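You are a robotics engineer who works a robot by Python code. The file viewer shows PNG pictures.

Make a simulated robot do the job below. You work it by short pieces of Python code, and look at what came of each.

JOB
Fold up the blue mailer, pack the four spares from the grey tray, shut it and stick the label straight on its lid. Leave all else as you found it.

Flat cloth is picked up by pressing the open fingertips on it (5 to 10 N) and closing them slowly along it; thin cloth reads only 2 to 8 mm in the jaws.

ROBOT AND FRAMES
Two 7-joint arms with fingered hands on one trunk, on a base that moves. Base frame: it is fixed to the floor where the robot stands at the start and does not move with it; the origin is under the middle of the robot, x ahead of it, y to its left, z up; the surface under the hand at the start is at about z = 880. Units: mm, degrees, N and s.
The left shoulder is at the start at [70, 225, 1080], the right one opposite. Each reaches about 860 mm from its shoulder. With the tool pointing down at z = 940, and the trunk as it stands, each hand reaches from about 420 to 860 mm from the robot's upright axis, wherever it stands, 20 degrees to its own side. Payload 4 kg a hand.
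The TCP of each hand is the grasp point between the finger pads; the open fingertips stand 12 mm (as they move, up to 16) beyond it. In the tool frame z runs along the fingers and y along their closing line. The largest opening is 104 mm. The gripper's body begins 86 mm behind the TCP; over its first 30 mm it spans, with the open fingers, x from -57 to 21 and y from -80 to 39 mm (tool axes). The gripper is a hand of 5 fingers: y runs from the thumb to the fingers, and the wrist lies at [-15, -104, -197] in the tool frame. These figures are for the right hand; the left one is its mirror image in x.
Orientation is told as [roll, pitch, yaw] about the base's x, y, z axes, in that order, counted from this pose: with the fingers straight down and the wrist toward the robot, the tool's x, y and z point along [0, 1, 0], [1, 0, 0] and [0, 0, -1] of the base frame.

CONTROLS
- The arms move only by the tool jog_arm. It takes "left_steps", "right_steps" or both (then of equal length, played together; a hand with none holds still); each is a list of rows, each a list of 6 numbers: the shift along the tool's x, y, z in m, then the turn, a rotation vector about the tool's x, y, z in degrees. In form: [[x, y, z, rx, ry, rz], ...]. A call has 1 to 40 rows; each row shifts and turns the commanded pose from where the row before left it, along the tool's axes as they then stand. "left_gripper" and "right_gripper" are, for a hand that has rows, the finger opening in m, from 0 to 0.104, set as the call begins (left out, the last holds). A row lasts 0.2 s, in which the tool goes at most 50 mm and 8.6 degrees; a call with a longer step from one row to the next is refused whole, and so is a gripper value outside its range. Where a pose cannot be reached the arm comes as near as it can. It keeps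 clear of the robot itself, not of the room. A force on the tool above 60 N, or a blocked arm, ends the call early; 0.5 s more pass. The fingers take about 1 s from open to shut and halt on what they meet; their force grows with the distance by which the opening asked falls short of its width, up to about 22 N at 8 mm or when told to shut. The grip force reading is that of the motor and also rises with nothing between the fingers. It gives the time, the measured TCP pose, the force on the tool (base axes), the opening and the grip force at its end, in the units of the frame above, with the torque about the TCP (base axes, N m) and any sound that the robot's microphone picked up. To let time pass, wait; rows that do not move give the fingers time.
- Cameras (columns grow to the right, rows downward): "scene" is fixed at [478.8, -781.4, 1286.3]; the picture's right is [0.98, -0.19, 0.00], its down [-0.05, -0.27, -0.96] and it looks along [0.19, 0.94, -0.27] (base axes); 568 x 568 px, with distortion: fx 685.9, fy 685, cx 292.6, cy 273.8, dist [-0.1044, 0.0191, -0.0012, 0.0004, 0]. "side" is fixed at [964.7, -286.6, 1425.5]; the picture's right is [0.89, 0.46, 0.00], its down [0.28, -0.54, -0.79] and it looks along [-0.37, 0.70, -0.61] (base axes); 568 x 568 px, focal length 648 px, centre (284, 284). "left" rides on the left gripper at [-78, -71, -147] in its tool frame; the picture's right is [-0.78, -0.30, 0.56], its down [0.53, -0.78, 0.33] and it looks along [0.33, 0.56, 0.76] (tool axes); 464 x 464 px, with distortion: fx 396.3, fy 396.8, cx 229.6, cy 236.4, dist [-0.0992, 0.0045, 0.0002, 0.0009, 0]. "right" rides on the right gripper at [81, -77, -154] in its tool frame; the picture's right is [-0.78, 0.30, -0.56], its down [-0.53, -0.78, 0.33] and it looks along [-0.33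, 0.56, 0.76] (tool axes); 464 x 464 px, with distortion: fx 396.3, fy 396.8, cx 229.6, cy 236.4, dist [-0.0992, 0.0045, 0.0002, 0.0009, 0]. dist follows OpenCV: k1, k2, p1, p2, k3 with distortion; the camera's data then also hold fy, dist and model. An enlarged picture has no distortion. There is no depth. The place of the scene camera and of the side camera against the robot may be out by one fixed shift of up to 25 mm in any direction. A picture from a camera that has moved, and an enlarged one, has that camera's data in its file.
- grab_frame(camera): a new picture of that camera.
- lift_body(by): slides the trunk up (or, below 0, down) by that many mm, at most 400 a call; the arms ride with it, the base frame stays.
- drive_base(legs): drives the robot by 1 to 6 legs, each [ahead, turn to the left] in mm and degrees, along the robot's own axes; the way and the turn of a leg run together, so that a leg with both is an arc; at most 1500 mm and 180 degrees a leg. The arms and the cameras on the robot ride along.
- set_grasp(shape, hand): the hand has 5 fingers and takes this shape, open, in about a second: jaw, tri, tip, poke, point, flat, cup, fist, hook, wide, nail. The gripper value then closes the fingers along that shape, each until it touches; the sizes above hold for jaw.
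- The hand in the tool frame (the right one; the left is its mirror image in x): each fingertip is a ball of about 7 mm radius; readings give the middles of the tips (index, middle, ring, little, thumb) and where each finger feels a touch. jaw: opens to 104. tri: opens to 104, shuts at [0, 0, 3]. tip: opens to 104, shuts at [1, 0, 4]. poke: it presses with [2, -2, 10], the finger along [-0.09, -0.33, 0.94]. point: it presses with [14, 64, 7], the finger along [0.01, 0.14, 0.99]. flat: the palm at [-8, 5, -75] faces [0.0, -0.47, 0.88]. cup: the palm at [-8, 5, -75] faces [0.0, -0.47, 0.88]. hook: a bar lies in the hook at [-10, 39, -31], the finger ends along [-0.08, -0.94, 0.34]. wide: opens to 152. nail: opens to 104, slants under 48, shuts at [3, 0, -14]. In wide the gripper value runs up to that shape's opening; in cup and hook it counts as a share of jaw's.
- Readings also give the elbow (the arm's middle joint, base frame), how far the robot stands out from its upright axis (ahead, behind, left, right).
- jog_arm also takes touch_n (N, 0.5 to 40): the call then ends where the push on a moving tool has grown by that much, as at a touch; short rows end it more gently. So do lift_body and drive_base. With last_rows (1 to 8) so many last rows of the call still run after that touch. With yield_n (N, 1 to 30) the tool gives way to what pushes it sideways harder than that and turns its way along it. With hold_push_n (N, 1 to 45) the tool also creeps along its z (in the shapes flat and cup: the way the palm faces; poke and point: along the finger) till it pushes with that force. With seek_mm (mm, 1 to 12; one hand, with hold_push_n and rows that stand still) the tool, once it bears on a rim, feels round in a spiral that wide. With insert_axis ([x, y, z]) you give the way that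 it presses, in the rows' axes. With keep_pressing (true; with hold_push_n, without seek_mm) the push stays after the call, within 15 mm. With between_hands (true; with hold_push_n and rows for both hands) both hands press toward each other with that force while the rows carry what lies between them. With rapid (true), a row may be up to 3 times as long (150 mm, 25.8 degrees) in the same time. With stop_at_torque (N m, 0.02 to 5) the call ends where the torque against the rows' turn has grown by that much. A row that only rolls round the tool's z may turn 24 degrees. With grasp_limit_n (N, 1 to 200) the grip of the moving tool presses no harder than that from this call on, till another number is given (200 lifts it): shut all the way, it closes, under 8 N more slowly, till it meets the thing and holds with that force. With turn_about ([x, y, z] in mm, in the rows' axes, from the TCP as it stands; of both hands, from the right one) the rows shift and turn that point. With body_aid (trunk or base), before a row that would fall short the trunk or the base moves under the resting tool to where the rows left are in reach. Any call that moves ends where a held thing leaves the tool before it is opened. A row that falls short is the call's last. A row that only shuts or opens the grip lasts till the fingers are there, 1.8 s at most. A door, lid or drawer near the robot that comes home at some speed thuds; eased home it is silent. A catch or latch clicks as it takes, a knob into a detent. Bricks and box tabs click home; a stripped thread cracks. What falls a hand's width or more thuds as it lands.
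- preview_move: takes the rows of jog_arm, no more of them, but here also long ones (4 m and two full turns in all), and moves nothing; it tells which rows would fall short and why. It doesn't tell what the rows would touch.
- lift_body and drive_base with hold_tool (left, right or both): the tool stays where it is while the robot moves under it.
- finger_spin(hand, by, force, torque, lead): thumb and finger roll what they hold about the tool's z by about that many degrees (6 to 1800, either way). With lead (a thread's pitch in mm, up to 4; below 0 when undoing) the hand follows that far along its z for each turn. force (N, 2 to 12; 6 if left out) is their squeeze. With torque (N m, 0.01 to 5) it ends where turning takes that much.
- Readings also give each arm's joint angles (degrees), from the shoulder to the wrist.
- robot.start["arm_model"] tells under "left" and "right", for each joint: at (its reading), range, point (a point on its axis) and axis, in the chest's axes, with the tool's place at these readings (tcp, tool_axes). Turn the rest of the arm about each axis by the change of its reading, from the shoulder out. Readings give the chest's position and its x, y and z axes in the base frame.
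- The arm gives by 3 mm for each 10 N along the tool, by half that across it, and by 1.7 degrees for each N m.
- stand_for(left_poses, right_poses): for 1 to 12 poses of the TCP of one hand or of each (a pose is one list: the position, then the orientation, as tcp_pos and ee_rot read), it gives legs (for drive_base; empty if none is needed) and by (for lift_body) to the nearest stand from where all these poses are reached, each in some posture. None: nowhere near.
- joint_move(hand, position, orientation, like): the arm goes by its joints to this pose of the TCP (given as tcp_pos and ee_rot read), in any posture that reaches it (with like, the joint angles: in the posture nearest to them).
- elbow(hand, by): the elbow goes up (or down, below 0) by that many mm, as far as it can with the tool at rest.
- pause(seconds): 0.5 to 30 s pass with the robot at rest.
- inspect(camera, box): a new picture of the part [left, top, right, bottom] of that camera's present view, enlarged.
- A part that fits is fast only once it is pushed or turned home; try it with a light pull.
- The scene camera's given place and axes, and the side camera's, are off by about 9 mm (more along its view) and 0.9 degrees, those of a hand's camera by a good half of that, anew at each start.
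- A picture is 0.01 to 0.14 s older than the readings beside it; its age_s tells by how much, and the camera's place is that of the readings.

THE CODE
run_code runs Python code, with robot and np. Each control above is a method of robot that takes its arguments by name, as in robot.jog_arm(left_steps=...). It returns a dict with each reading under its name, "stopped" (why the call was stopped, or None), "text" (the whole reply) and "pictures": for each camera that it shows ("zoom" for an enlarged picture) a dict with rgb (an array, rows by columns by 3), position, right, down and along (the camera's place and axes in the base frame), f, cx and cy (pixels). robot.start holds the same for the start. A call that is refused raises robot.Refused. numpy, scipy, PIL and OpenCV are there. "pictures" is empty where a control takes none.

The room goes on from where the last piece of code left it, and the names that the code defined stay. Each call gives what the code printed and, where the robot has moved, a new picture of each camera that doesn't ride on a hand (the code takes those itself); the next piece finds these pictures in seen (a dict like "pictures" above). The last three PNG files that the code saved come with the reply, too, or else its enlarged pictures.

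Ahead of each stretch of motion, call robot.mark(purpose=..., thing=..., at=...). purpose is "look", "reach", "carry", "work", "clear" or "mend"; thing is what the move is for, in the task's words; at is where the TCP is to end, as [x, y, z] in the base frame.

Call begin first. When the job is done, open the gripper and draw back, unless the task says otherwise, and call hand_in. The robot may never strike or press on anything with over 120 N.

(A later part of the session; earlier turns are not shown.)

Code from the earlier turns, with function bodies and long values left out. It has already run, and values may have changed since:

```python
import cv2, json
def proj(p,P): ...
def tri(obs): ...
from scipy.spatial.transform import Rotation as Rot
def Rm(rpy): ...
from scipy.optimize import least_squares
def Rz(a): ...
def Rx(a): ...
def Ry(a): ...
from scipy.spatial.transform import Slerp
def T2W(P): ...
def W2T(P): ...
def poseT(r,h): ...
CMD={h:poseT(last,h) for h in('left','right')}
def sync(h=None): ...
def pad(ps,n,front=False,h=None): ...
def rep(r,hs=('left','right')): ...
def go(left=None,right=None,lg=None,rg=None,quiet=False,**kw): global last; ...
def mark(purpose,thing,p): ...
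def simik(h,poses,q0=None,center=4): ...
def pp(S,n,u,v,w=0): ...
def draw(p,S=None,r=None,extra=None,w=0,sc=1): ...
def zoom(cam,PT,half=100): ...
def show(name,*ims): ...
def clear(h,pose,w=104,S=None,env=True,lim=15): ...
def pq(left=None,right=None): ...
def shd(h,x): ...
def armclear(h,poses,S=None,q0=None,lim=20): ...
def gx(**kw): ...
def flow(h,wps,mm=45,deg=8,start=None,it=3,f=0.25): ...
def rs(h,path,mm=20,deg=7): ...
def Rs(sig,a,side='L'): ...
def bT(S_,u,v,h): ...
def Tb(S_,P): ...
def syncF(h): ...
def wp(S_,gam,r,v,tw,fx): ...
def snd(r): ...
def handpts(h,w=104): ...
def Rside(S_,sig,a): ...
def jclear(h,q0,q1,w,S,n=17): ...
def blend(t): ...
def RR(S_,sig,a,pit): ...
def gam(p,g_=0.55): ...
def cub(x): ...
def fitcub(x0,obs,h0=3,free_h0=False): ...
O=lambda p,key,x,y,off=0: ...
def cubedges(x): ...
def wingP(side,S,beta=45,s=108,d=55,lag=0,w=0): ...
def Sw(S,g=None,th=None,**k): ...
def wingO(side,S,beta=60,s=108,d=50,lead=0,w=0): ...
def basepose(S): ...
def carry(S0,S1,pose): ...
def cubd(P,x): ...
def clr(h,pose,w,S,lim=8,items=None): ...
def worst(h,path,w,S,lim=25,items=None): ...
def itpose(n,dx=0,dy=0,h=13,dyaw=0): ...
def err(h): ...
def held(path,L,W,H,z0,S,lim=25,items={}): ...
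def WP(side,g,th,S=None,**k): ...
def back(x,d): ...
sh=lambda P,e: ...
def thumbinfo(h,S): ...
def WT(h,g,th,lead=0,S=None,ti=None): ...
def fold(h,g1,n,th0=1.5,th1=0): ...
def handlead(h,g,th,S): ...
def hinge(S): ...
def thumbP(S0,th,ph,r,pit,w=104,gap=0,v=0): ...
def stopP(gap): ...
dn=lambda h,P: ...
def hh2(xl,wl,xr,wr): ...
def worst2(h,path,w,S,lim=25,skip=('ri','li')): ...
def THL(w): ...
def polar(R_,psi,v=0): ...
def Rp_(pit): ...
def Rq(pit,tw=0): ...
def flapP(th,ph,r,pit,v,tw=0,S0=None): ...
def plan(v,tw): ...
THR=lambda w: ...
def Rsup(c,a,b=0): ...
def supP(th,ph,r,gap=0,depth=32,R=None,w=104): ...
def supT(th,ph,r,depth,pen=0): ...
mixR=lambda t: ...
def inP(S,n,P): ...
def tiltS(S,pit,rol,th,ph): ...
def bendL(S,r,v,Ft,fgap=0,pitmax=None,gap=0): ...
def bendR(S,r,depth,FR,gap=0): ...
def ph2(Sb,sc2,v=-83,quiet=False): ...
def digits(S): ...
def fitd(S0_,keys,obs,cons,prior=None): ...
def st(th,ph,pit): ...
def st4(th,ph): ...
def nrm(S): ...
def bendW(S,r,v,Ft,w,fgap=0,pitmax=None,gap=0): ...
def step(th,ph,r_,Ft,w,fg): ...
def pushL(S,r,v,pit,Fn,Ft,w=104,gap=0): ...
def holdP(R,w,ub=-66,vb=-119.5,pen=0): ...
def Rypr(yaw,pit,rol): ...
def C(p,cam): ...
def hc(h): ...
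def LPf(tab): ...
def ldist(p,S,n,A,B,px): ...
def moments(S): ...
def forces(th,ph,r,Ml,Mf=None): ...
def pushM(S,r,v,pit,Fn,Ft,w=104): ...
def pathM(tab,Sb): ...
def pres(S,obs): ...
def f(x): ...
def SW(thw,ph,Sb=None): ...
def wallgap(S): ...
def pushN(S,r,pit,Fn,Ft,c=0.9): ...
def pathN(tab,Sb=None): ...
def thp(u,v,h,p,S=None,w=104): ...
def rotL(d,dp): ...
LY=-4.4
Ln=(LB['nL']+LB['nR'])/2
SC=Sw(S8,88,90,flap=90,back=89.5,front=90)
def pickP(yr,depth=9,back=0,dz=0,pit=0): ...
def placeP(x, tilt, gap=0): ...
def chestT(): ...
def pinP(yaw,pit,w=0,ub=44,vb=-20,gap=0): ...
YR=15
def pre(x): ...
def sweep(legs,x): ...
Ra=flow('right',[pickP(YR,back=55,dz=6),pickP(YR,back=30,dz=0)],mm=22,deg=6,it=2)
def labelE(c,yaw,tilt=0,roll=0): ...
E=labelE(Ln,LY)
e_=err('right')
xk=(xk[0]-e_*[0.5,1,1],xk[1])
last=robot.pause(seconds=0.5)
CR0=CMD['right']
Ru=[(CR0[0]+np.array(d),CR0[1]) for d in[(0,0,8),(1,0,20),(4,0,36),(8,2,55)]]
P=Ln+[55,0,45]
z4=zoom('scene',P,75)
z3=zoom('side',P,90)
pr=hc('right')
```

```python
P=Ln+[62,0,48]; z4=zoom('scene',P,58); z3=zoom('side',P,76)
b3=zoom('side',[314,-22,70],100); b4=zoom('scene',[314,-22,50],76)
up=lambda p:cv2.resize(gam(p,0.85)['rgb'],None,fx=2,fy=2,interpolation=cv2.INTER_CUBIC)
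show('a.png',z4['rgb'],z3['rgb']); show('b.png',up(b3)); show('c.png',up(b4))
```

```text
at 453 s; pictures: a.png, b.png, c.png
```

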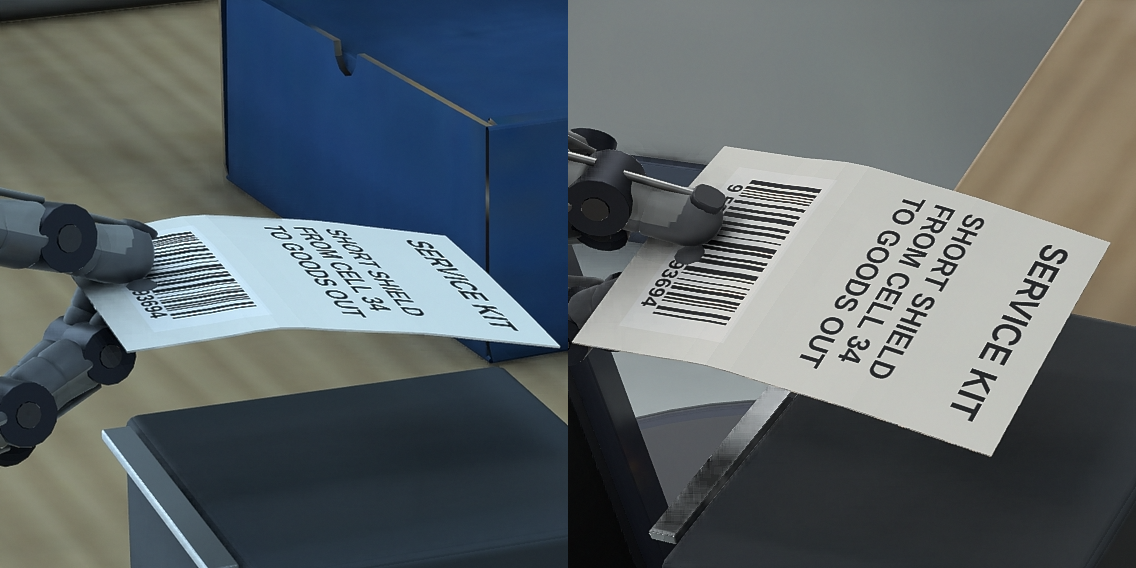

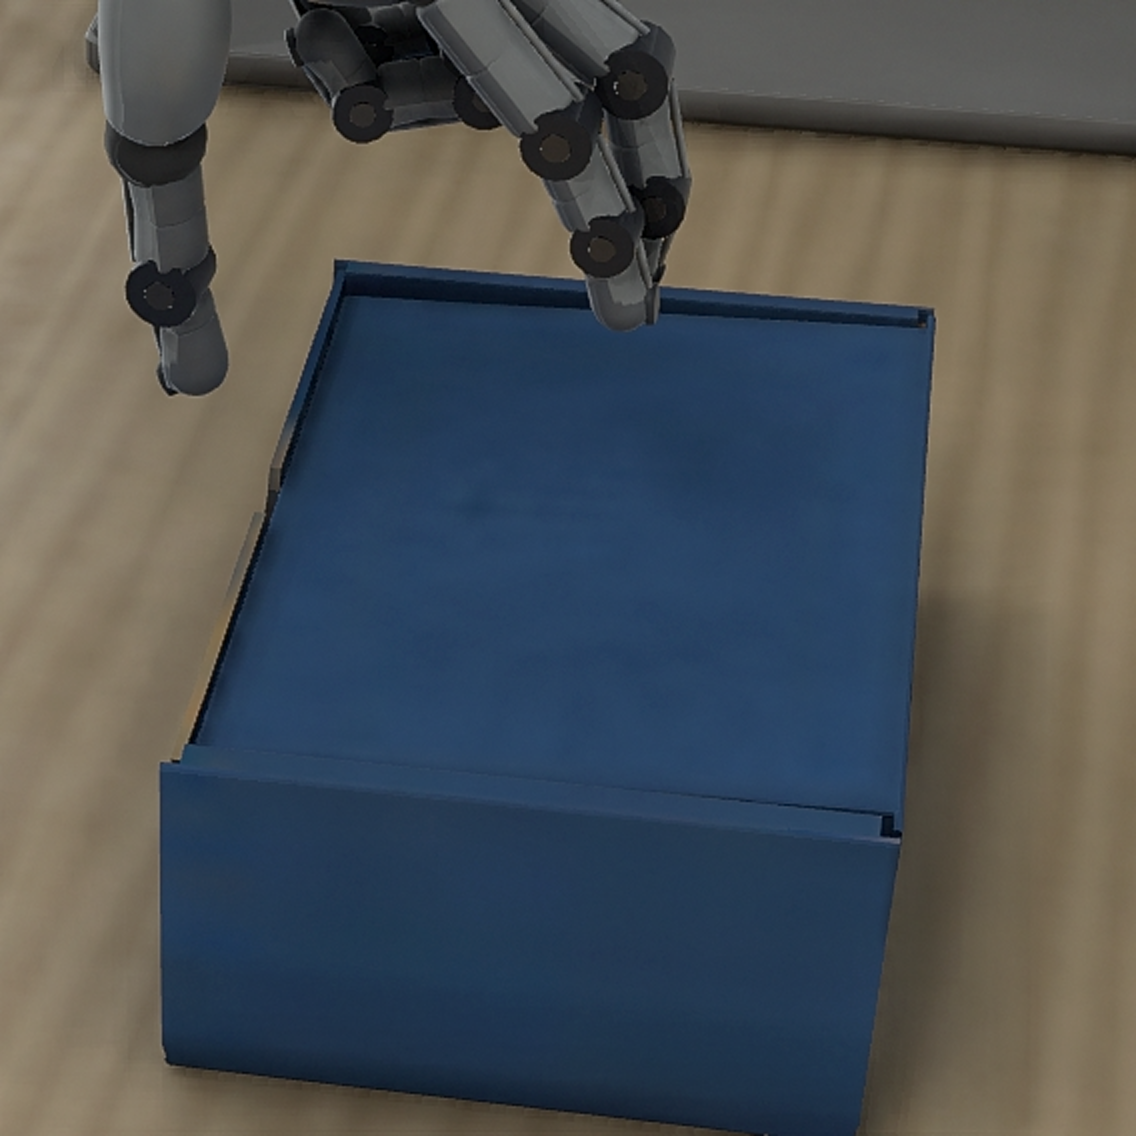

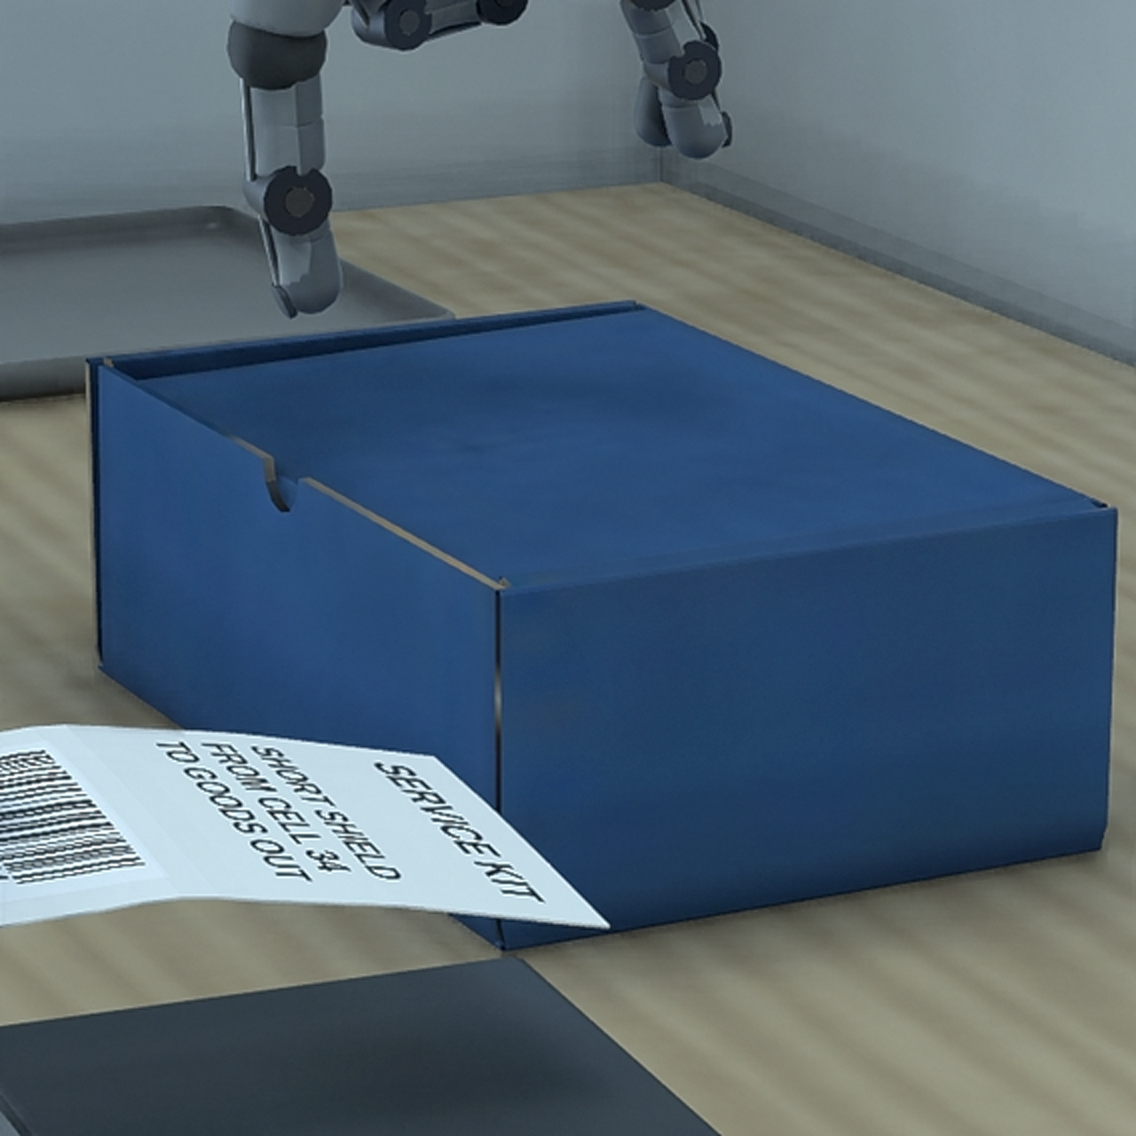

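```python
obs=[(b3,'outR',-79.9,-121.9,164/2,1061/2),(b3,'outR',-79.9,-204.5,161/2,765/2),(b3,'outR',79.9,-204.5,900/2,842/2),(b3,'outL',79.9,204.5,933/2,310/2),(b3,'outL',-79.9,204.5,336/2,263/2),(b3,'lid',313.87,110.9,345/2,298/2),(b3,'back',160.39,-119.4,899/2,833/2),
     (b4,'outR',-79.9,-121.9,501/2,948/2),(b4,'outR',79.9,-121.9,1103/2,847/2),(b4,'outR',79.9,-204.5,1116/2,510/2),(b4,'outR',-79.9,-204.5,499/2,592/2),(b4,'outL',-79.9,204.5,87/2,360/2),(b4,'outL',-79.9,121.9,99/2,666/2),(b4,'outL',79.9,204.5,635/2,303/2)]
SC=fitd(Sw(SC,88,92),['u','v','yaw','lid','back','h'],obs,[])
print([Tb(SC,pp(SC,'lid',160.39+d,0,-1.4)).round(1) for d in(0,23,80,136,153.5)])
cs={'nR':((128,350),(573-568,343)),'fR':((560,347),(992-568,457)),'fL':((446,236),(1109-568,242)),'h1L':((205,215),(853-568,163)),'h1R':((283,329),(706-568,362))}
xr=poseT(last,'right'); LH={}
for k,(a,b) in cs.items():
    X,e=tri([(z4,*a),(z3,*b)]); X=W2T(X); LH[k]=xr[1].T@(X-xr[0]); print(k,X.round(1),np.round(e,1),LH[k].round(1))
e=xr[1]@(LH['fL']-LH['fR']); print(np.linalg.norm(e),np.degrees(np.arctan2(-e[0],e[1])),np.degrees(np.arcsin(e[2]/75))); d=xr[1]@(LH['fR']-LH['nR']); print(np.degrees(np.arctan2(d[1],d[0])),d)
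z=xr[1][:,2]; print(np.degrees(np.arctan2(z[1],z[0])))
```

```text
{'u': 316.2, 'v': -20.5, 'yaw': 0.7, 'lid': 92.0, 'back': 89.5, 'h': 0.5} res 0.9 []
[array([78.7,  0. , 85.7]), array([55.7, -0. , 85.1]), array([-1.3, -0. , 83.6]), array([-57.2,  -0. ,  82.2]), array([-74.7,  -0. ,  81.8])]
nR [  19.4 -414.4  127.8] [0.1 0.1] [ 35.9   3.6 -16.3]
fR [ 130.1 -417.3  112. ] [0.1 0.1] [58.7 19.5 92. ]
fL [ 132.6 -343.   119.4] [0.3 0.3] [-14.   12.1 107.9]
h1L [  63.7 -344.9  136.2] [1.3 1.3] [-24.5  -4.7  39.8]
h1R [  57.  -415.7  128.2] [0.7 0.7] [44.   3.2 20.4]
74.75572972427803 -1.9219303630757598 5.686598613859467
-1.4950053534041599 [110.7  -2.9 -15.7]
10.353462635162545
at 453 s; pictures: none, as the robot has not moved
```

```python
ev=LH['fL']-LH['fR']; ev/=np.linalg.norm(ev); eu=LH['h1R']-LH['nR']; eu-=ev*(eu@ev); eu/=np.linalg.norm(eu); RHL=np.c_[eu,ev,np.cross(eu,ev)]; pHL=LH['nR']+37.5*ev; print(RHL.round(3),pHL.round(1))
SEG=113/3
def lidh(u): return 83.6+0.0268*(u+1.3)
def holdL(a1,a2,a3,gap=0,du=0,dv=0,dyaw=0):
    # strips pitched a1,a2,a3 (near..far); far edge 'gap' above its place on the lid
    a=np.radians([a1,a2,a3]); N=bT(SC,56.5+du-SEG*np.cos(a).sum(),-20+dv,lidh(56.5)+0.3+gap+SEG*np.sin(a).sum()-SC['h'])
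    R=Rz(SC['yaw']+dyaw)@Ry(a1)@RHL.T; return (N-R@pHL,R)
xf=holdL(31,31,-1.5); xh=holdL(31,38.5,42.5,gap=14)
print(xf[0].round(),xh[0].round(),worst2('right',[xf],0,SC,20,skip=('ri','li')),worst2('right',[xf],14,SC,20,skip=('ri','li')))
WL=26
def pinQ(u,gap=0,v=-20,w=WL,yaw=-84,pit=0.5):
    R=Rz(SC['yaw']+yaw)@Ry(-pit)@Rm([0,0,0]); return (bT(SC,u,v,lidh(u)+0.3+12.5+gap-SC['h']),R)
hd=Rz(-26.4)@np.array([60.,0,0]); sh=lambda x:(x[0]-hd,x[1])
xlw=pinQ(48,gap=52)
CR0=CMD['right']; CL0=CMD['left']
Rc_=flow('right',[(CR0[0]+[45,60,50],slerp(CR0[1],xh[1],0.2) if 'slerp' in globals() else Slerp([0,1],Rot.from_matrix([CR0[1],xh[1]]))(0.2).as_matrix()),(sh(xh)[0]+[-50,-90,25],Slerp([0,1],Rot.from_matrix([CR0[1],xh[1]]))(0.8).as_matrix()),sh(xh)],mm=32,deg=6)
Lc_=flow('left',[sh(xlw)],mm=30,deg=7.5)
print(len(Rc_),len(Lc_)); n=max(len(Rc_),len(Lc_))
print([hh2(a,WL,b,0)[0] for a,b in zip(pad(Lc_,n),pad(Rc_,n))],hh2(pinQ(40),WL,xf,14),hh2(xlw,WL,xh,0))
print(worst2('right',Rc_,0,SC,40,skip=('ri','li')),worst('right',Rc_,0,None,lim=30,items={}) if False else '',armclear('right',Rc_,None,lim=40))
simik('right',Rc_); simik('left',Lc_); print(pq(Lc_,Rc_))
print([ (x[0]+x[1]@LH['fR']).round().tolist() for x in Rc_])
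c_,R_=chestT(); CH=(c_+hd,R_); print(shd('right',xh),shd('right',xf),shd('left',pinQ(50)),shd('left',pinQ(-50))); CH=None
```

```text
[[ 0.2 -1.   0.1]
 [-0.  -0.1 -1. ]
 [ 1.   0.2 -0. ]] [-0.5 -0.1 -8.4]
[278. -40. 118.] [290. -40. 163.] {'front': (7, np.str_('mi1'), 0), 'lid': (12, np.str_('mi1'), 0), 'flap': (12, np.str_('mi1'), 0)} {'front': (6, np.str_('mi1'), 0), 'lid': (10, np.str_('mi1'), 0), 'flap': (10, np.str_('mi1'), 0)}
14 12
[238, 219, 202, 188, 176, 166, 156, 147, 140, 120, 96, 76, 59, 40] (42, 'cam0', 'p30') (40, 'cam0', 'p30')
{}  {}
right ik maxerr 2.5 min margin 0 end q [ 90. -23. -90.  47. -99.  71.  31.] min elbow h 182
left ik maxerr 0.0 min margin 38 end q [ 82.  49. -77.  64. 109. -67. -47.] min elbow h 325
right hand would fall short: row 14 (row 14: the arm would meet the robot's body; short by 9.0 mm and 1.0 degrees; no clear posture reaches the last pose from here; it does with the tool turned by [15.0, -26.0, -1.0] degrees about
[[145.0, -394.0, 125.0], [159.0, -372.0, 137.0], [174.0, -347.0, 142.0], [188.0, -320.0, 144.0], [202.0, -293.0, 143.0], [215.0, -266.0, 142.0], [228.0, -239.0, 139.0], [240.0, -212.0, 136.0], [253.0, -185.0, 132.0], [266.0, -157.0, 128.0], [278.0, -130.0, 122.0], [291.0, -104.0, 114.0], [304.0, -77.0, 105.0], [316.0, -51.0, 96.0]]
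606 595 569 471
at 453 s; pictures: scene, side
```

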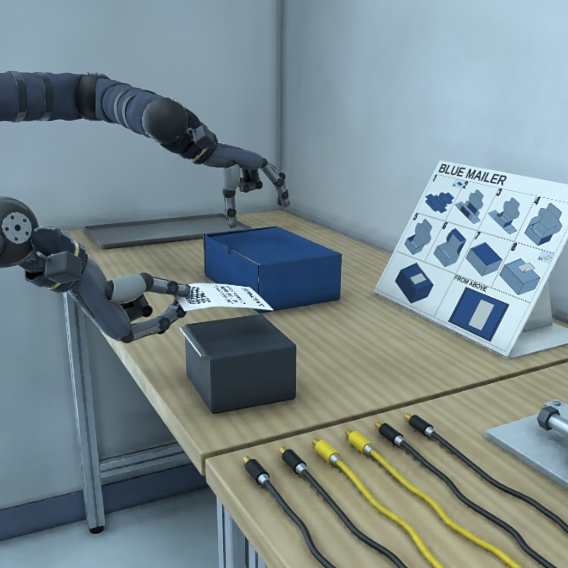

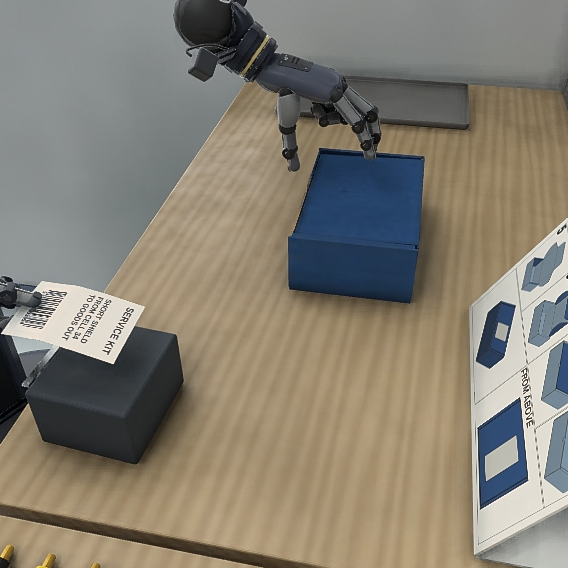

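```python
c_,R_=chestT(); hd0=np.degrees(np.arctan2(R_[1,0],R_[0,0])); print(c_,hd0)
def sweep2(legs,x):
    p=c_*[1,1,0]; p0=p.copy(); hd=0; out=[]
    for d,t in legs:
        for i in range(20):
            p=p+Rz(hd0+hd+t/40)@[d/20,0,0]; hd+=t/20; out.append((p+Rz(hd)@(x[0]-p0),Rz(hd)@x[1]))
    return out,(np.r_[p[:2],c_[2]],Rz(hd)@R_)
x1=(CR0[0]+[6,22,36],CR0[1])
for legs in([[70,10]],[[70,13]],[[80,13]]):
    sw,ch=sweep2(legs,x1); print(legs,ch[0].round(),sw[-1][0].round(),worst('right',sw,0,SC,lim=45,items={}),min(hh2(CL0,88,x,0)[0] for x in sw[::4]+sw[-1:]))
    q1=simik('right',[x1])[-1][0]
    CH=ch
    Rc_=flow('right',[(xh[0]+[-35,-80,22],Slerp([0,1],Rot.from_matrix([sw[-1][1],xh[1]]))(0.75).as_matrix()),xh],mm=28,deg=6,start=sw[-1])
    simik('right',Rc_+[xf],q1); print(shd('right',xh),shd('left',pinQ(50)),shd('left',xlw)); CH=None
```

```text
[-408.1    3.3  353.3] -26.59227500266401
[[70, 10]] [-343.  -22.  353.] [ 155. -296.  167.] {'label': (40, 'mi0', 0), 'bar': (41, 'mi0', 3), 'disp': (41, 'mi0', 5)} 142
right ik maxerr 0.0 min margin 19 end q [  37.   50.  -44.  125. -135.   58.   24.] min elbow h 186
right ik maxerr 0.0 min margin 17 end q [  84.   -4.  -90.   70. -109.   73.   46.] min elbow h 182
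557 593 588
[[70, 13]] [-342.  -21.  353.] [ 169. -267.  167.] {'label': (40, 'mi0', 0), 'bar': (41, 'mi0', 3), 'disp': (41, 'mi0', 4)} 123
right ik maxerr 0.0 min margin 19 end q [  37.   50.  -44.  125. -135.   58.   24.] min elbow h 186
right ik maxerr 0.0 min margin 20 end q [  84.    1.  -89.   74. -111.   74.   48.] min elbow h 183
544 605 600
[[80, 13]] [-333.  -24.  353.] [ 178. -271.  167.] {'label': (40, 'mi0', 0), 'bar': (41, 'mi0', 3), 'disp': (41, 'mi0', 4)} 124
right ik maxerr 0.0 min margin 19 end q [  37.   50.  -44.  125. -135.   58.   24.] min elbow h 186
right ik maxerr 0.0 min margin 20 end q [  84.    1.  -89.   77. -111.   74.   50.] min elbow h 183
537 595 590
at 453 s; pictures: none, as the robot has not moved
```

```python
mark('carry','label',xh[0])
r=gx(right=rs('right',[x1],mm=22))
last=robot.drive_base(legs=[[70,11]],hold_tool='left'); sync('left'); sync('right'); rep(last); print(chestT()[0],last['robot x, y, heading'])
CR0=CMD['right']; CL0=CMD['left']
Rc_=flow('right',[(xh[0]+[-35,-80,22],Slerp([0,1],Rot.from_matrix([CR0[1],xh[1]]))(0.75).as_matrix()),xh],mm=24,deg=5)
Lc_=flow('left',[xlw],mm=30,deg=8); n=max(len(Rc_),len(Lc_)); print(len(Rc_),len(Lc_))
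print([hh2(a,WL,b,0)[0] for a,b in zip(pad(Lc_,n),pad(Rc_,n))]); print([(x[0]+x[1]@LH['fR']).round().tolist() for x in Rc_])
print(worst2('right',Rc_,0,SC,40,skip=('ri','li')),worst2('left',Lc_,88,SC,40,skip=('ri','li')),armclear('right',Rc_,None,lim=40)); print(pq(Lc_,Rc_))
```

```text
right p [  33.9 -352.3  167.3] rpy [-124.6   89.8   65.9] cmd-err [-0.8 -0.2  0.1] 0.2 F [0.2 0.1 1. ] w 0.0 g 7.4 q [  37.   50.  -44.  126. -135.   58.   24.]
  | right_touch: [[7.9, -0.3, 3.0], [-8.4, -1.6, 4.0], -, -, [-0.1, -1.4, 2.9]]
  | right joints allow a turn about the tool's z of: [240.0, -30.0]
left p [277.3 -59.5 157.2] rpy [ -0.3 -17.    0.7] cmd-err [0. 0. 0.] 0.0 F [ 0.1 -0.1 -0.2] w 88.5 g 0.0 q [ 88.  34. -94. 109.  32. -88.  95.]
right p [ 160.2 -286.6  166.5] rpy [ 67.1  89.9 -91.3] cmd-err [0. 0. 0.] 0.0 F [-0.2  0.3  0.5] w 0.0 g 8.1 q [  37.   50.  -44.  126. -135.   58.   23.]
  | right_touch: [[8.9, 0.1, 3.5], [-9.2, -1.0, 3.9], -, -, [0.4, -1.1, 3.0]]
[-341.   -23.   354.3] [61.4, 257.4, 0.4]
12 11
[130, 125, 120, 110, 101, 92, 85, 78, 68, 59, 55, 40]
[[278.0, -289.0, 144.0], [288.0, -270.0, 142.0], [297.0, -251.0, 139.0], [307.0, -232.0, 136.0], [316.0, -213.0, 134.0], [325.0, -194.0, 131.0], [334.0, -176.0, 128.0], [342.0, -156.0, 124.0], [349.0, -137.0, 119.0], [357.0, -117.0, 112.0], [363.0, -98.0, 104.0], [370.0, -78.0, 96.0]]
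{} {} {}
every row is in reach
at 457 s; pictures: scene, side
```

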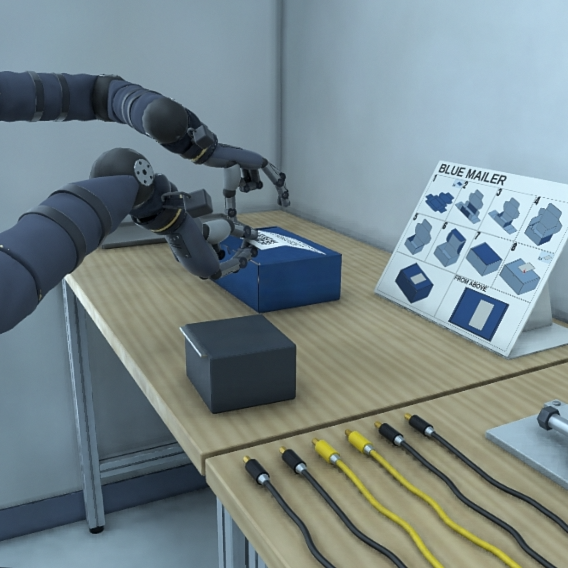

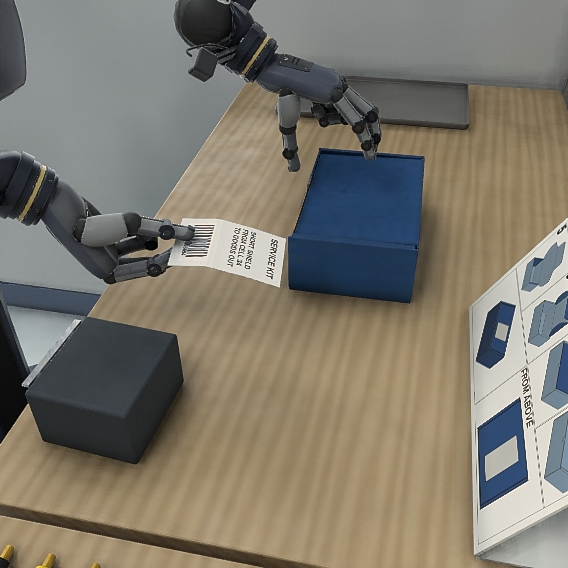

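```python
xr=poseT(last,'right'); P=xr[0]+xr[1]@[10,5,45]; z4=zoom('scene',P,48); z3=zoom('side',P,70); pr=hc('right')
show('a.png',z4['rgb'],z3['rgb']); show('b.png',draw(pr,None,last,sc=2)); print(last['right_fingertips'])
```

```text
[[8.4, 4.2, 3.9], [-9.0, 4.8, 3.8], [-25.0, -3.6, -65.4], [-36.9, -4.9, -70.9], [0.1, -7.6, 2.9]]
at 457 s; pictures: a.png, b.png
```

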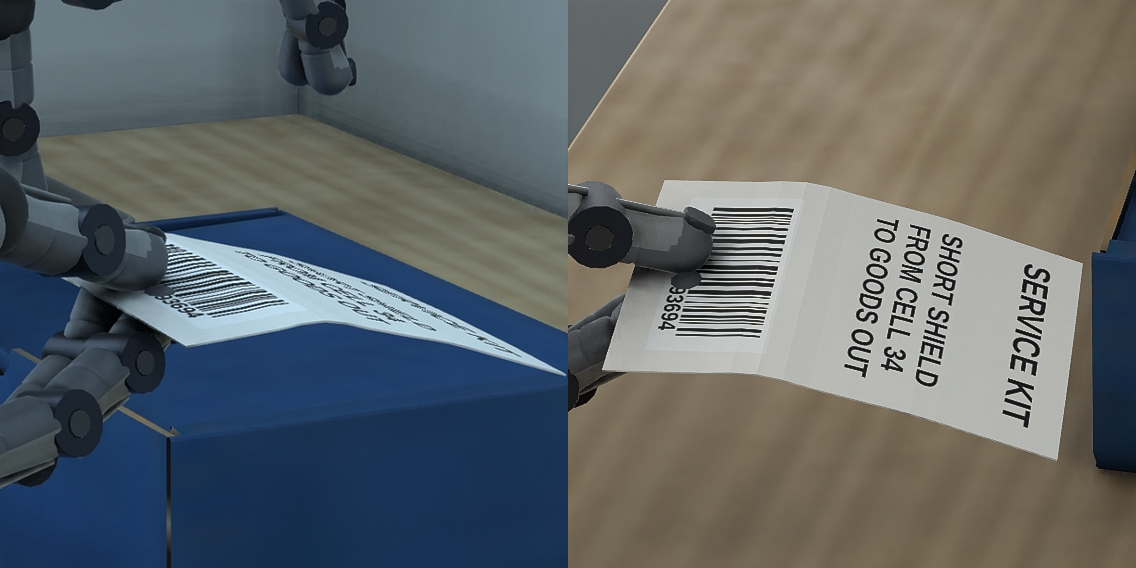

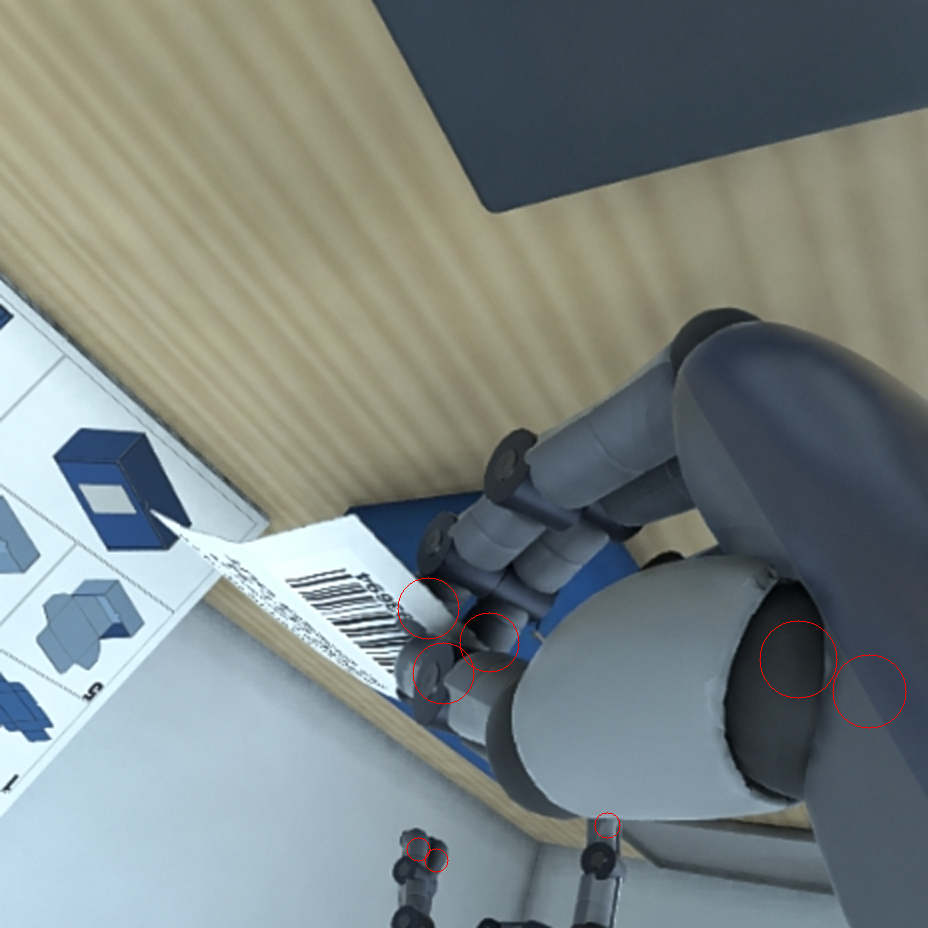

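```python
cs={'nR':((187,347),(604-568,371)),'fR':((566,375),(1057-568,460)),'h1R':((326,322),(768-568,376))}
LH2={}
for k,(a,b) in cs.items():
    X,e=tri([(z4,*a),(z3,*b)]); X=W2T(X); LH2[k]=xr[1].T@(X-xr[0]); print(k,X.round(1),np.round(e,1),LH2[k].round(1),LH[k].round(1))
# fit a three-strip model
def strips(N,R,b2,b3):
    pts={'nL':N+R@[0,37.5,0],'nR':N+R@[0,-37.5,0]}; P=N.copy(); Rr=R
    for nm,b in(('h1',0),('h2',b2),('f',b3)):
        Rr=Rr@Ry(b); P=P+Rr@[SEG,0,0]; pts[nm+'L']=P+R@[0,37.5,0]; pts[nm+'R']=P+R@[0,-37.5,0]
    return pts
def fitlab(obs,x0,lines=()):
    def mk(x): return strips(np.array(x[:3]),Rz(x[3])@Rx(x[5])@Ry(x[4]),x[6],x[7])
    def f(x):
        pts=mk(x); r=[]
        for p,k,px,py in obs:
            P=T2W(pts[k]); r+=list((proj(p,P)-[px,py])*np.linalg.norm(P-p['position'])/p['f']*(0.4 if k[0]=='h' else 1))
        return r+[0.02*(x[7]-x0[7]),0.01*(x[6]-x0[6])]
    s=least_squares(f,x0); print('N',s.x[:3].round(1),'yaw,pitch,roll',s.x[3:6].round(1),'bends',s.x[6:].round(1),'res',np.abs(s.fun).max().round(1)); return s.x,mk(s.x)
obs=[(z4,'nR',187,347),(z4,'fR',566,375),(z4,'h1R',326,322),(z3,'nR',36,371),(z3,'fR',489,460),(z3,'h1R',200,376),(z3,'nL',97,180),(z3,'fL',514,264),(z3,'h1L',245,183),(pr,'nR',357/2,516/2),(pr,'fR',150/2,510/2)]
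xl_,pts=fitlab(obs,[150,-288,166,9,0,5,15,5])
RL=Rz(xl_[3])@Rx(xl_[5])@Ry(xl_[4]); RHL2=xr[1].T@RL; pHL2=xr[1].T@(xl_[:3]-xr[0]); print(RHL2.round(2),pHL2.round(1),np.degrees(Rot.from_matrix(RHL.T@RHL2).as_rotvec()).round(1),pHL.round(1))
print({k:v.round(1).tolist() for k,v in pts.items()})
```

```text
nR [ 157.  -327.6  163.5] [0. 0.] [ 36.9   3.1 -18.1] [ 35.9   3.6 -16.3]
fR [ 264.1 -312.8  141. ] [0.1 0.1] [62.5 25.5 87. ] [58.7 19.5 92. ]
h1R [ 195.5 -320.9  163.1] [0.4 0.4] [44.8  3.5 20.3] [44.   3.2 20.4]
N [ 152.9 -291.8  167.4] yaw,pitch,roll [ 6.8 -0.6  4.9] bends [ 7.  23.4] res 0.9
[[ 0.3 -1.   0.1]
 [-0.  -0.1 -1. ]
 [ 1.   0.2 -0. ]] [ 2.1 -0.9 -8.7] [-0.6 -0.2 -2.5] [-0.5 -0.1 -8.4]
{'nL': [148.5, -254.7, 170.7], 'nR': [157.3, -328.9, 164.2], 'h1L': [185.9, -250.2, 171.0], 'h1R': [194.7, -324.4, 164.6], 'h2L': [223.0, -245.5, 166.8], 'h2R': [231.8, -319.7, 160.4], 'fL': [255.3, -240.0, 148.2], 'fR': [264.1, -314.2, 141.7]}
at 457 s; pictures: none, as the robot has not moved
```

```python
RHL,pHL=RHL2,pHL2
xh=holdL(30,43,46,gap=15); xf=holdL(30,32,-1.5); print(xh[0].round(),xf[0].round())
Rc_=flow('right',[(xh[0]+[-35,-80,20],Slerp([0,1],Rot.from_matrix([CR0[1],xh[1]]))(0.75).as_matrix()),xh],mm=24,deg=5)
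print([(x[0]+x[1]@LH2['fR']).round().tolist() for x in Rc_[-5:]])
mark('carry','label',xh[0])
r=go(left=Lc_,right=Rc_,lg=WL)
xr=poseT(last,'right'); P=xr[0]+xr[1]@[10,5,45]; z4=zoom('scene',P,42); z3=zoom('side',P,62); pr=hc('right'); pl=hc('left')
tg=labelE(bT(SC,-56.5,-20,lidh(-56.5)-0.5),SC['yaw'],-1.5)
show('a.png',draw(z4,extra=tg),draw(z3,extra=tg)); show('b.png',draw(pl,None,None,extra=tg,sc=1.5),draw(pr,None,None,extra=tg,sc=1.5)); print(last['right_fingertips'])
```

```text
[293. -37. 166.] [277. -37. 118.]
[[339.0, -157.0, 122.0], [347.0, -137.0, 118.0], [355.0, -117.0, 112.0], [361.0, -96.0, 104.0], [368.0, -76.0, 97.0]]
left p [366.2 -40.4 149. ] rpy [  0.2  -0.7 -83.1] cmd-err [ 1.8 -0.5 -0.3] 0.3 F [-0.3 -0.7 -0.5] w 25.2 g 0.3 q [ 87.  30. -84.  53. 114. -66. -51.]
right p [293.  -36.3 165.4] rpy [  -6.2   59.2 -169.1] cmd-err [ 0.3  0.3 -1.1] 0.3 F [ 0.1 -0.4 -0.1] w 0.0 g 8.4 q [  75.   -6.  -67.   69. -125.   87.   36.]
  | right_touch: [[7.8, -0.2, 3.0], [-9.5, -0.5, 3.5], -, -, [0.2, -1.2, 2.0]]
  | left joints allow a turn about the tool's z of: [20.0, -80.0]
  | right joints allow a turn about the tool's z of: [130.0, -140.0]
[[8.4, 4.2, 3.9], [-9.0, 4.8, 3.8], [-25.0, -3.6, -65.4], [-36.9, -4.9, -70.9], [0.1, -7.6, 2.9]]
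at 460 s; pictures: scene, side, a.png, b.png
```

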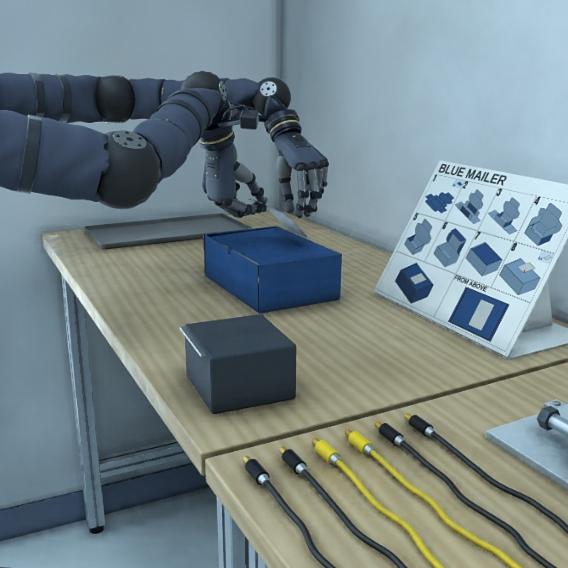

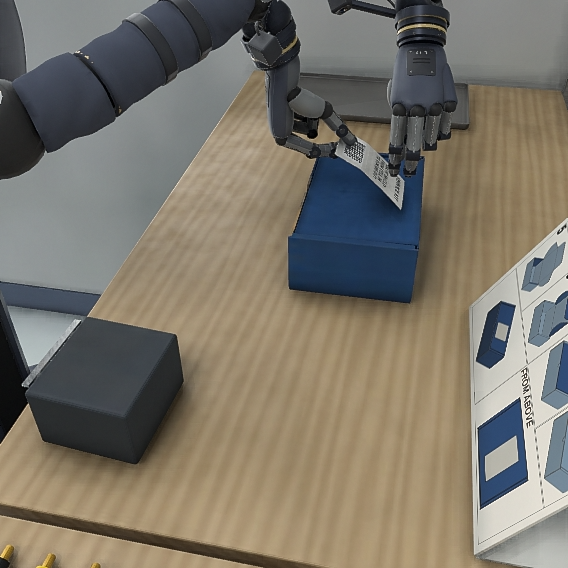

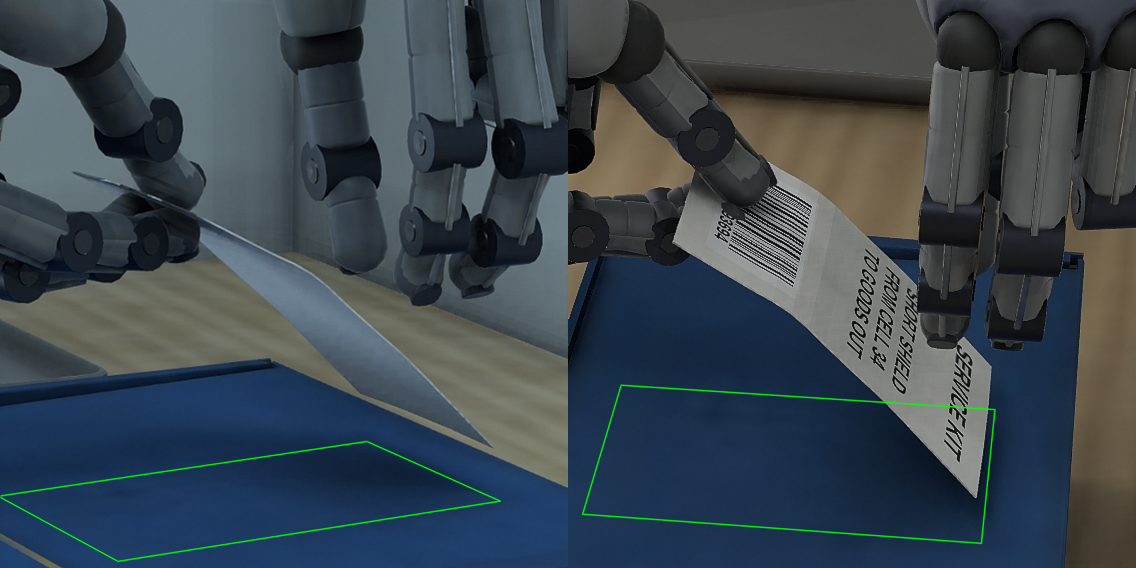

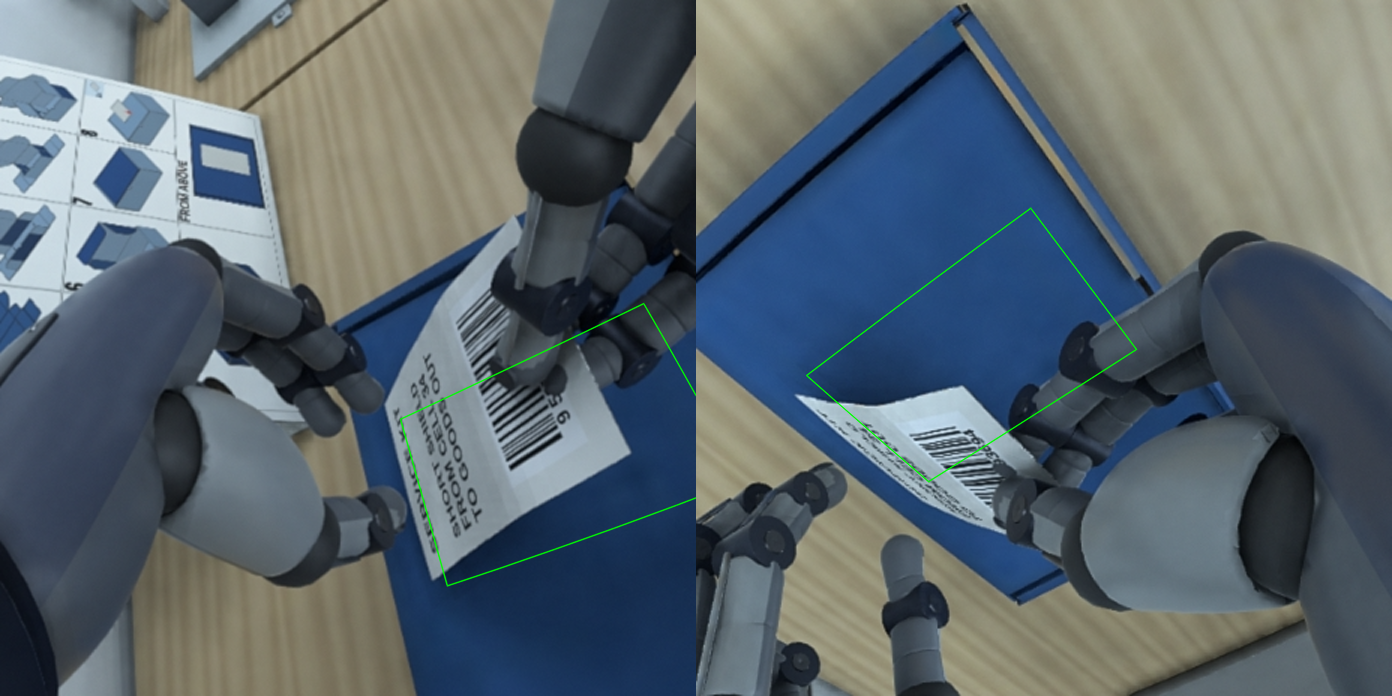

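```python
cs={'fR':((493,448),(976-568,497)),'fL':((360,393),(991-568,366)),'nL':((73,173),None),'nR':(None,(674-568,240)),'h1R':((306,272),(793-568,316))}
for k,(a,b) in cs.items():
    if a and b:
        X,e=tri([(z4,*a),(z3,*b)]); print(k,Tb(SC,W2T(X)).round(1),np.round(e,1))
X,e=tri([(z3,674-568,240),(pr,(963-696)/1.5,386/1.5),(pl,516/1.5,215/1.5)]); print('nR',Tb(SC,W2T(X)).round(1),np.round(e,1))
X,e=tri([(z4,73,173),(pl,631/1.5,452/1.5)]); print('nL',Tb(SC,W2T(X)).round(1),np.round(e,1))
X,e=tri([(pr,(795-696)/1.5,395/1.5),(pl,384/1.5,404/1.5)]); print('fR hand cams',Tb(SC,W2T(X)).round(1),np.round(e,1))
X,e=tri([(z3,991-568,366),(pl,432/1.5,580/1.5)]); print('fL side+left',Tb(SC,W2T(X)).round(1),np.round(e,1))
obs=[(z4,'fR',493,448),(z4,'fL',360,393),(z4,'nL',73,173),(z4,'h1R',306,272),(z3,'fR',408,497),(z3,'fL',423,366),(z3,'nR',106,240),(z3,'h1R',225,316),(z3,'h1L',252,193)]
xl_,pts=fitlab(obs,[285,-40,170,0.7,30,0,13,3]); print({k:Tb(SC,v).round(1).tolist() for k,v in pts.items()})
```

```text
fR [ 53.4 -58.3  99.8] [0.1 0.1]
fL [53.8 17.1 99.1] [0.2 0.2]
h1R [ -1.1 -56.1 150.9] [1.1 1.1]
nR [-32.8 -58.5 170.8] [0.7 2.  1.4]
nL [-33.6  16.9 168.1] [0.1 0.1]
fR hand cams [ 54.7 -59.2 101.6] [0.1 0.1]
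fL side+left [ 54.3  16.2 100.2] [0.7 0.7]
N [283.  -39.6 168.6] yaw,pitch,roll [ 0.3 29.  -0.8] bends [ 5.6 17.3] res 0.5
{'nL': [-33.1, 18.8, 168.1], 'nR': [-33.6, -56.2, 169.1], 'h1L': [-0.2, 18.3, 149.8], 'h1R': [-0.7, -56.7, 150.9], 'h2L': [30.8, 17.8, 128.4], 'h2R': [30.3, -57.2, 129.4], 'fL': [54.0, 17.3, 98.8], 'fR': [53.5, -57.7, 99.8]}
at 460 s; pictures: none, as the robot has not moved
```

```python
CR0=CMD['right']; N0=np.array([-33.3,-19.5,168.6]); Rb=Rz(SC['yaw'])
def nearAt(u,h,dyaw=0.3,droll=0.6):
    Nw=bT(SC,*N0); Rr=Rb@Rz(dyaw)@Rx(droll)@Rb.T
    return (bT(SC,u,-20.0,h)+Rr@(CR0[0]-Nw),Rr@CR0[1])
Rd=[nearAt(-31,161),nearAt(-30.5,154.6),nearAt(-35.5,149.5),nearAt(-39.6,144),nearAt(-44,134),nearAt(-46,124.5)]
print([x[0].round(1) for x in Rd],worst2('right',[(x[0]+err('right'),x[1]) for x in Rd],0,SC,20,skip=('ri','li')))
mark('carry','label',Rd[-1][0])
r=go(right=Rd)
P=bT(SC,5,-20,100); z4=zoom('scene',P,42); z3=zoom('side',P,62); pr=hc('right'); pl=hc('left')
show('a.png',draw(z4,extra=tg),draw(z3,extra=tg)); show('b.png',draw(pl,None,None,extra=tg,sc=1.5),draw(pr,None,None,extra=tg,sc=1.5))
```

```text
[array([295. , -37. , 158.9]), array([295.5, -37. , 152.5]), array([290.5, -37.1, 147.4]), array([286.4, -37.1, 141.9]), array([282. , -37.2, 131.9]), array([280. , -37.2, 122.4])] {'front': (9, np.str_('mi0'), 5), 'lid': (14, np.str_('mi1'), 5), 'flap': (14, np.str_('mi1'), 5)}
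right p [279.  -37.7 122.6] rpy [  -7.4   59.1 -169.9] cmd-err [-1.  -0.5  0.2] 0.1 F [-0.3  0.5 -0.1] w 0.0 g 7.8 q [  77.   -2.  -78.   73. -118.   78.   42.]
  | right_touch: [[8.1, 0.3, 3.5], [-9.1, -0.7, 4.1], -, -, [-0.2, -0.9, 2.9]]
  | right joints allow a turn about the tool's z of: [150.0, -140.0]
at 462 s; pictures: scene, side, a.png, b.png
```

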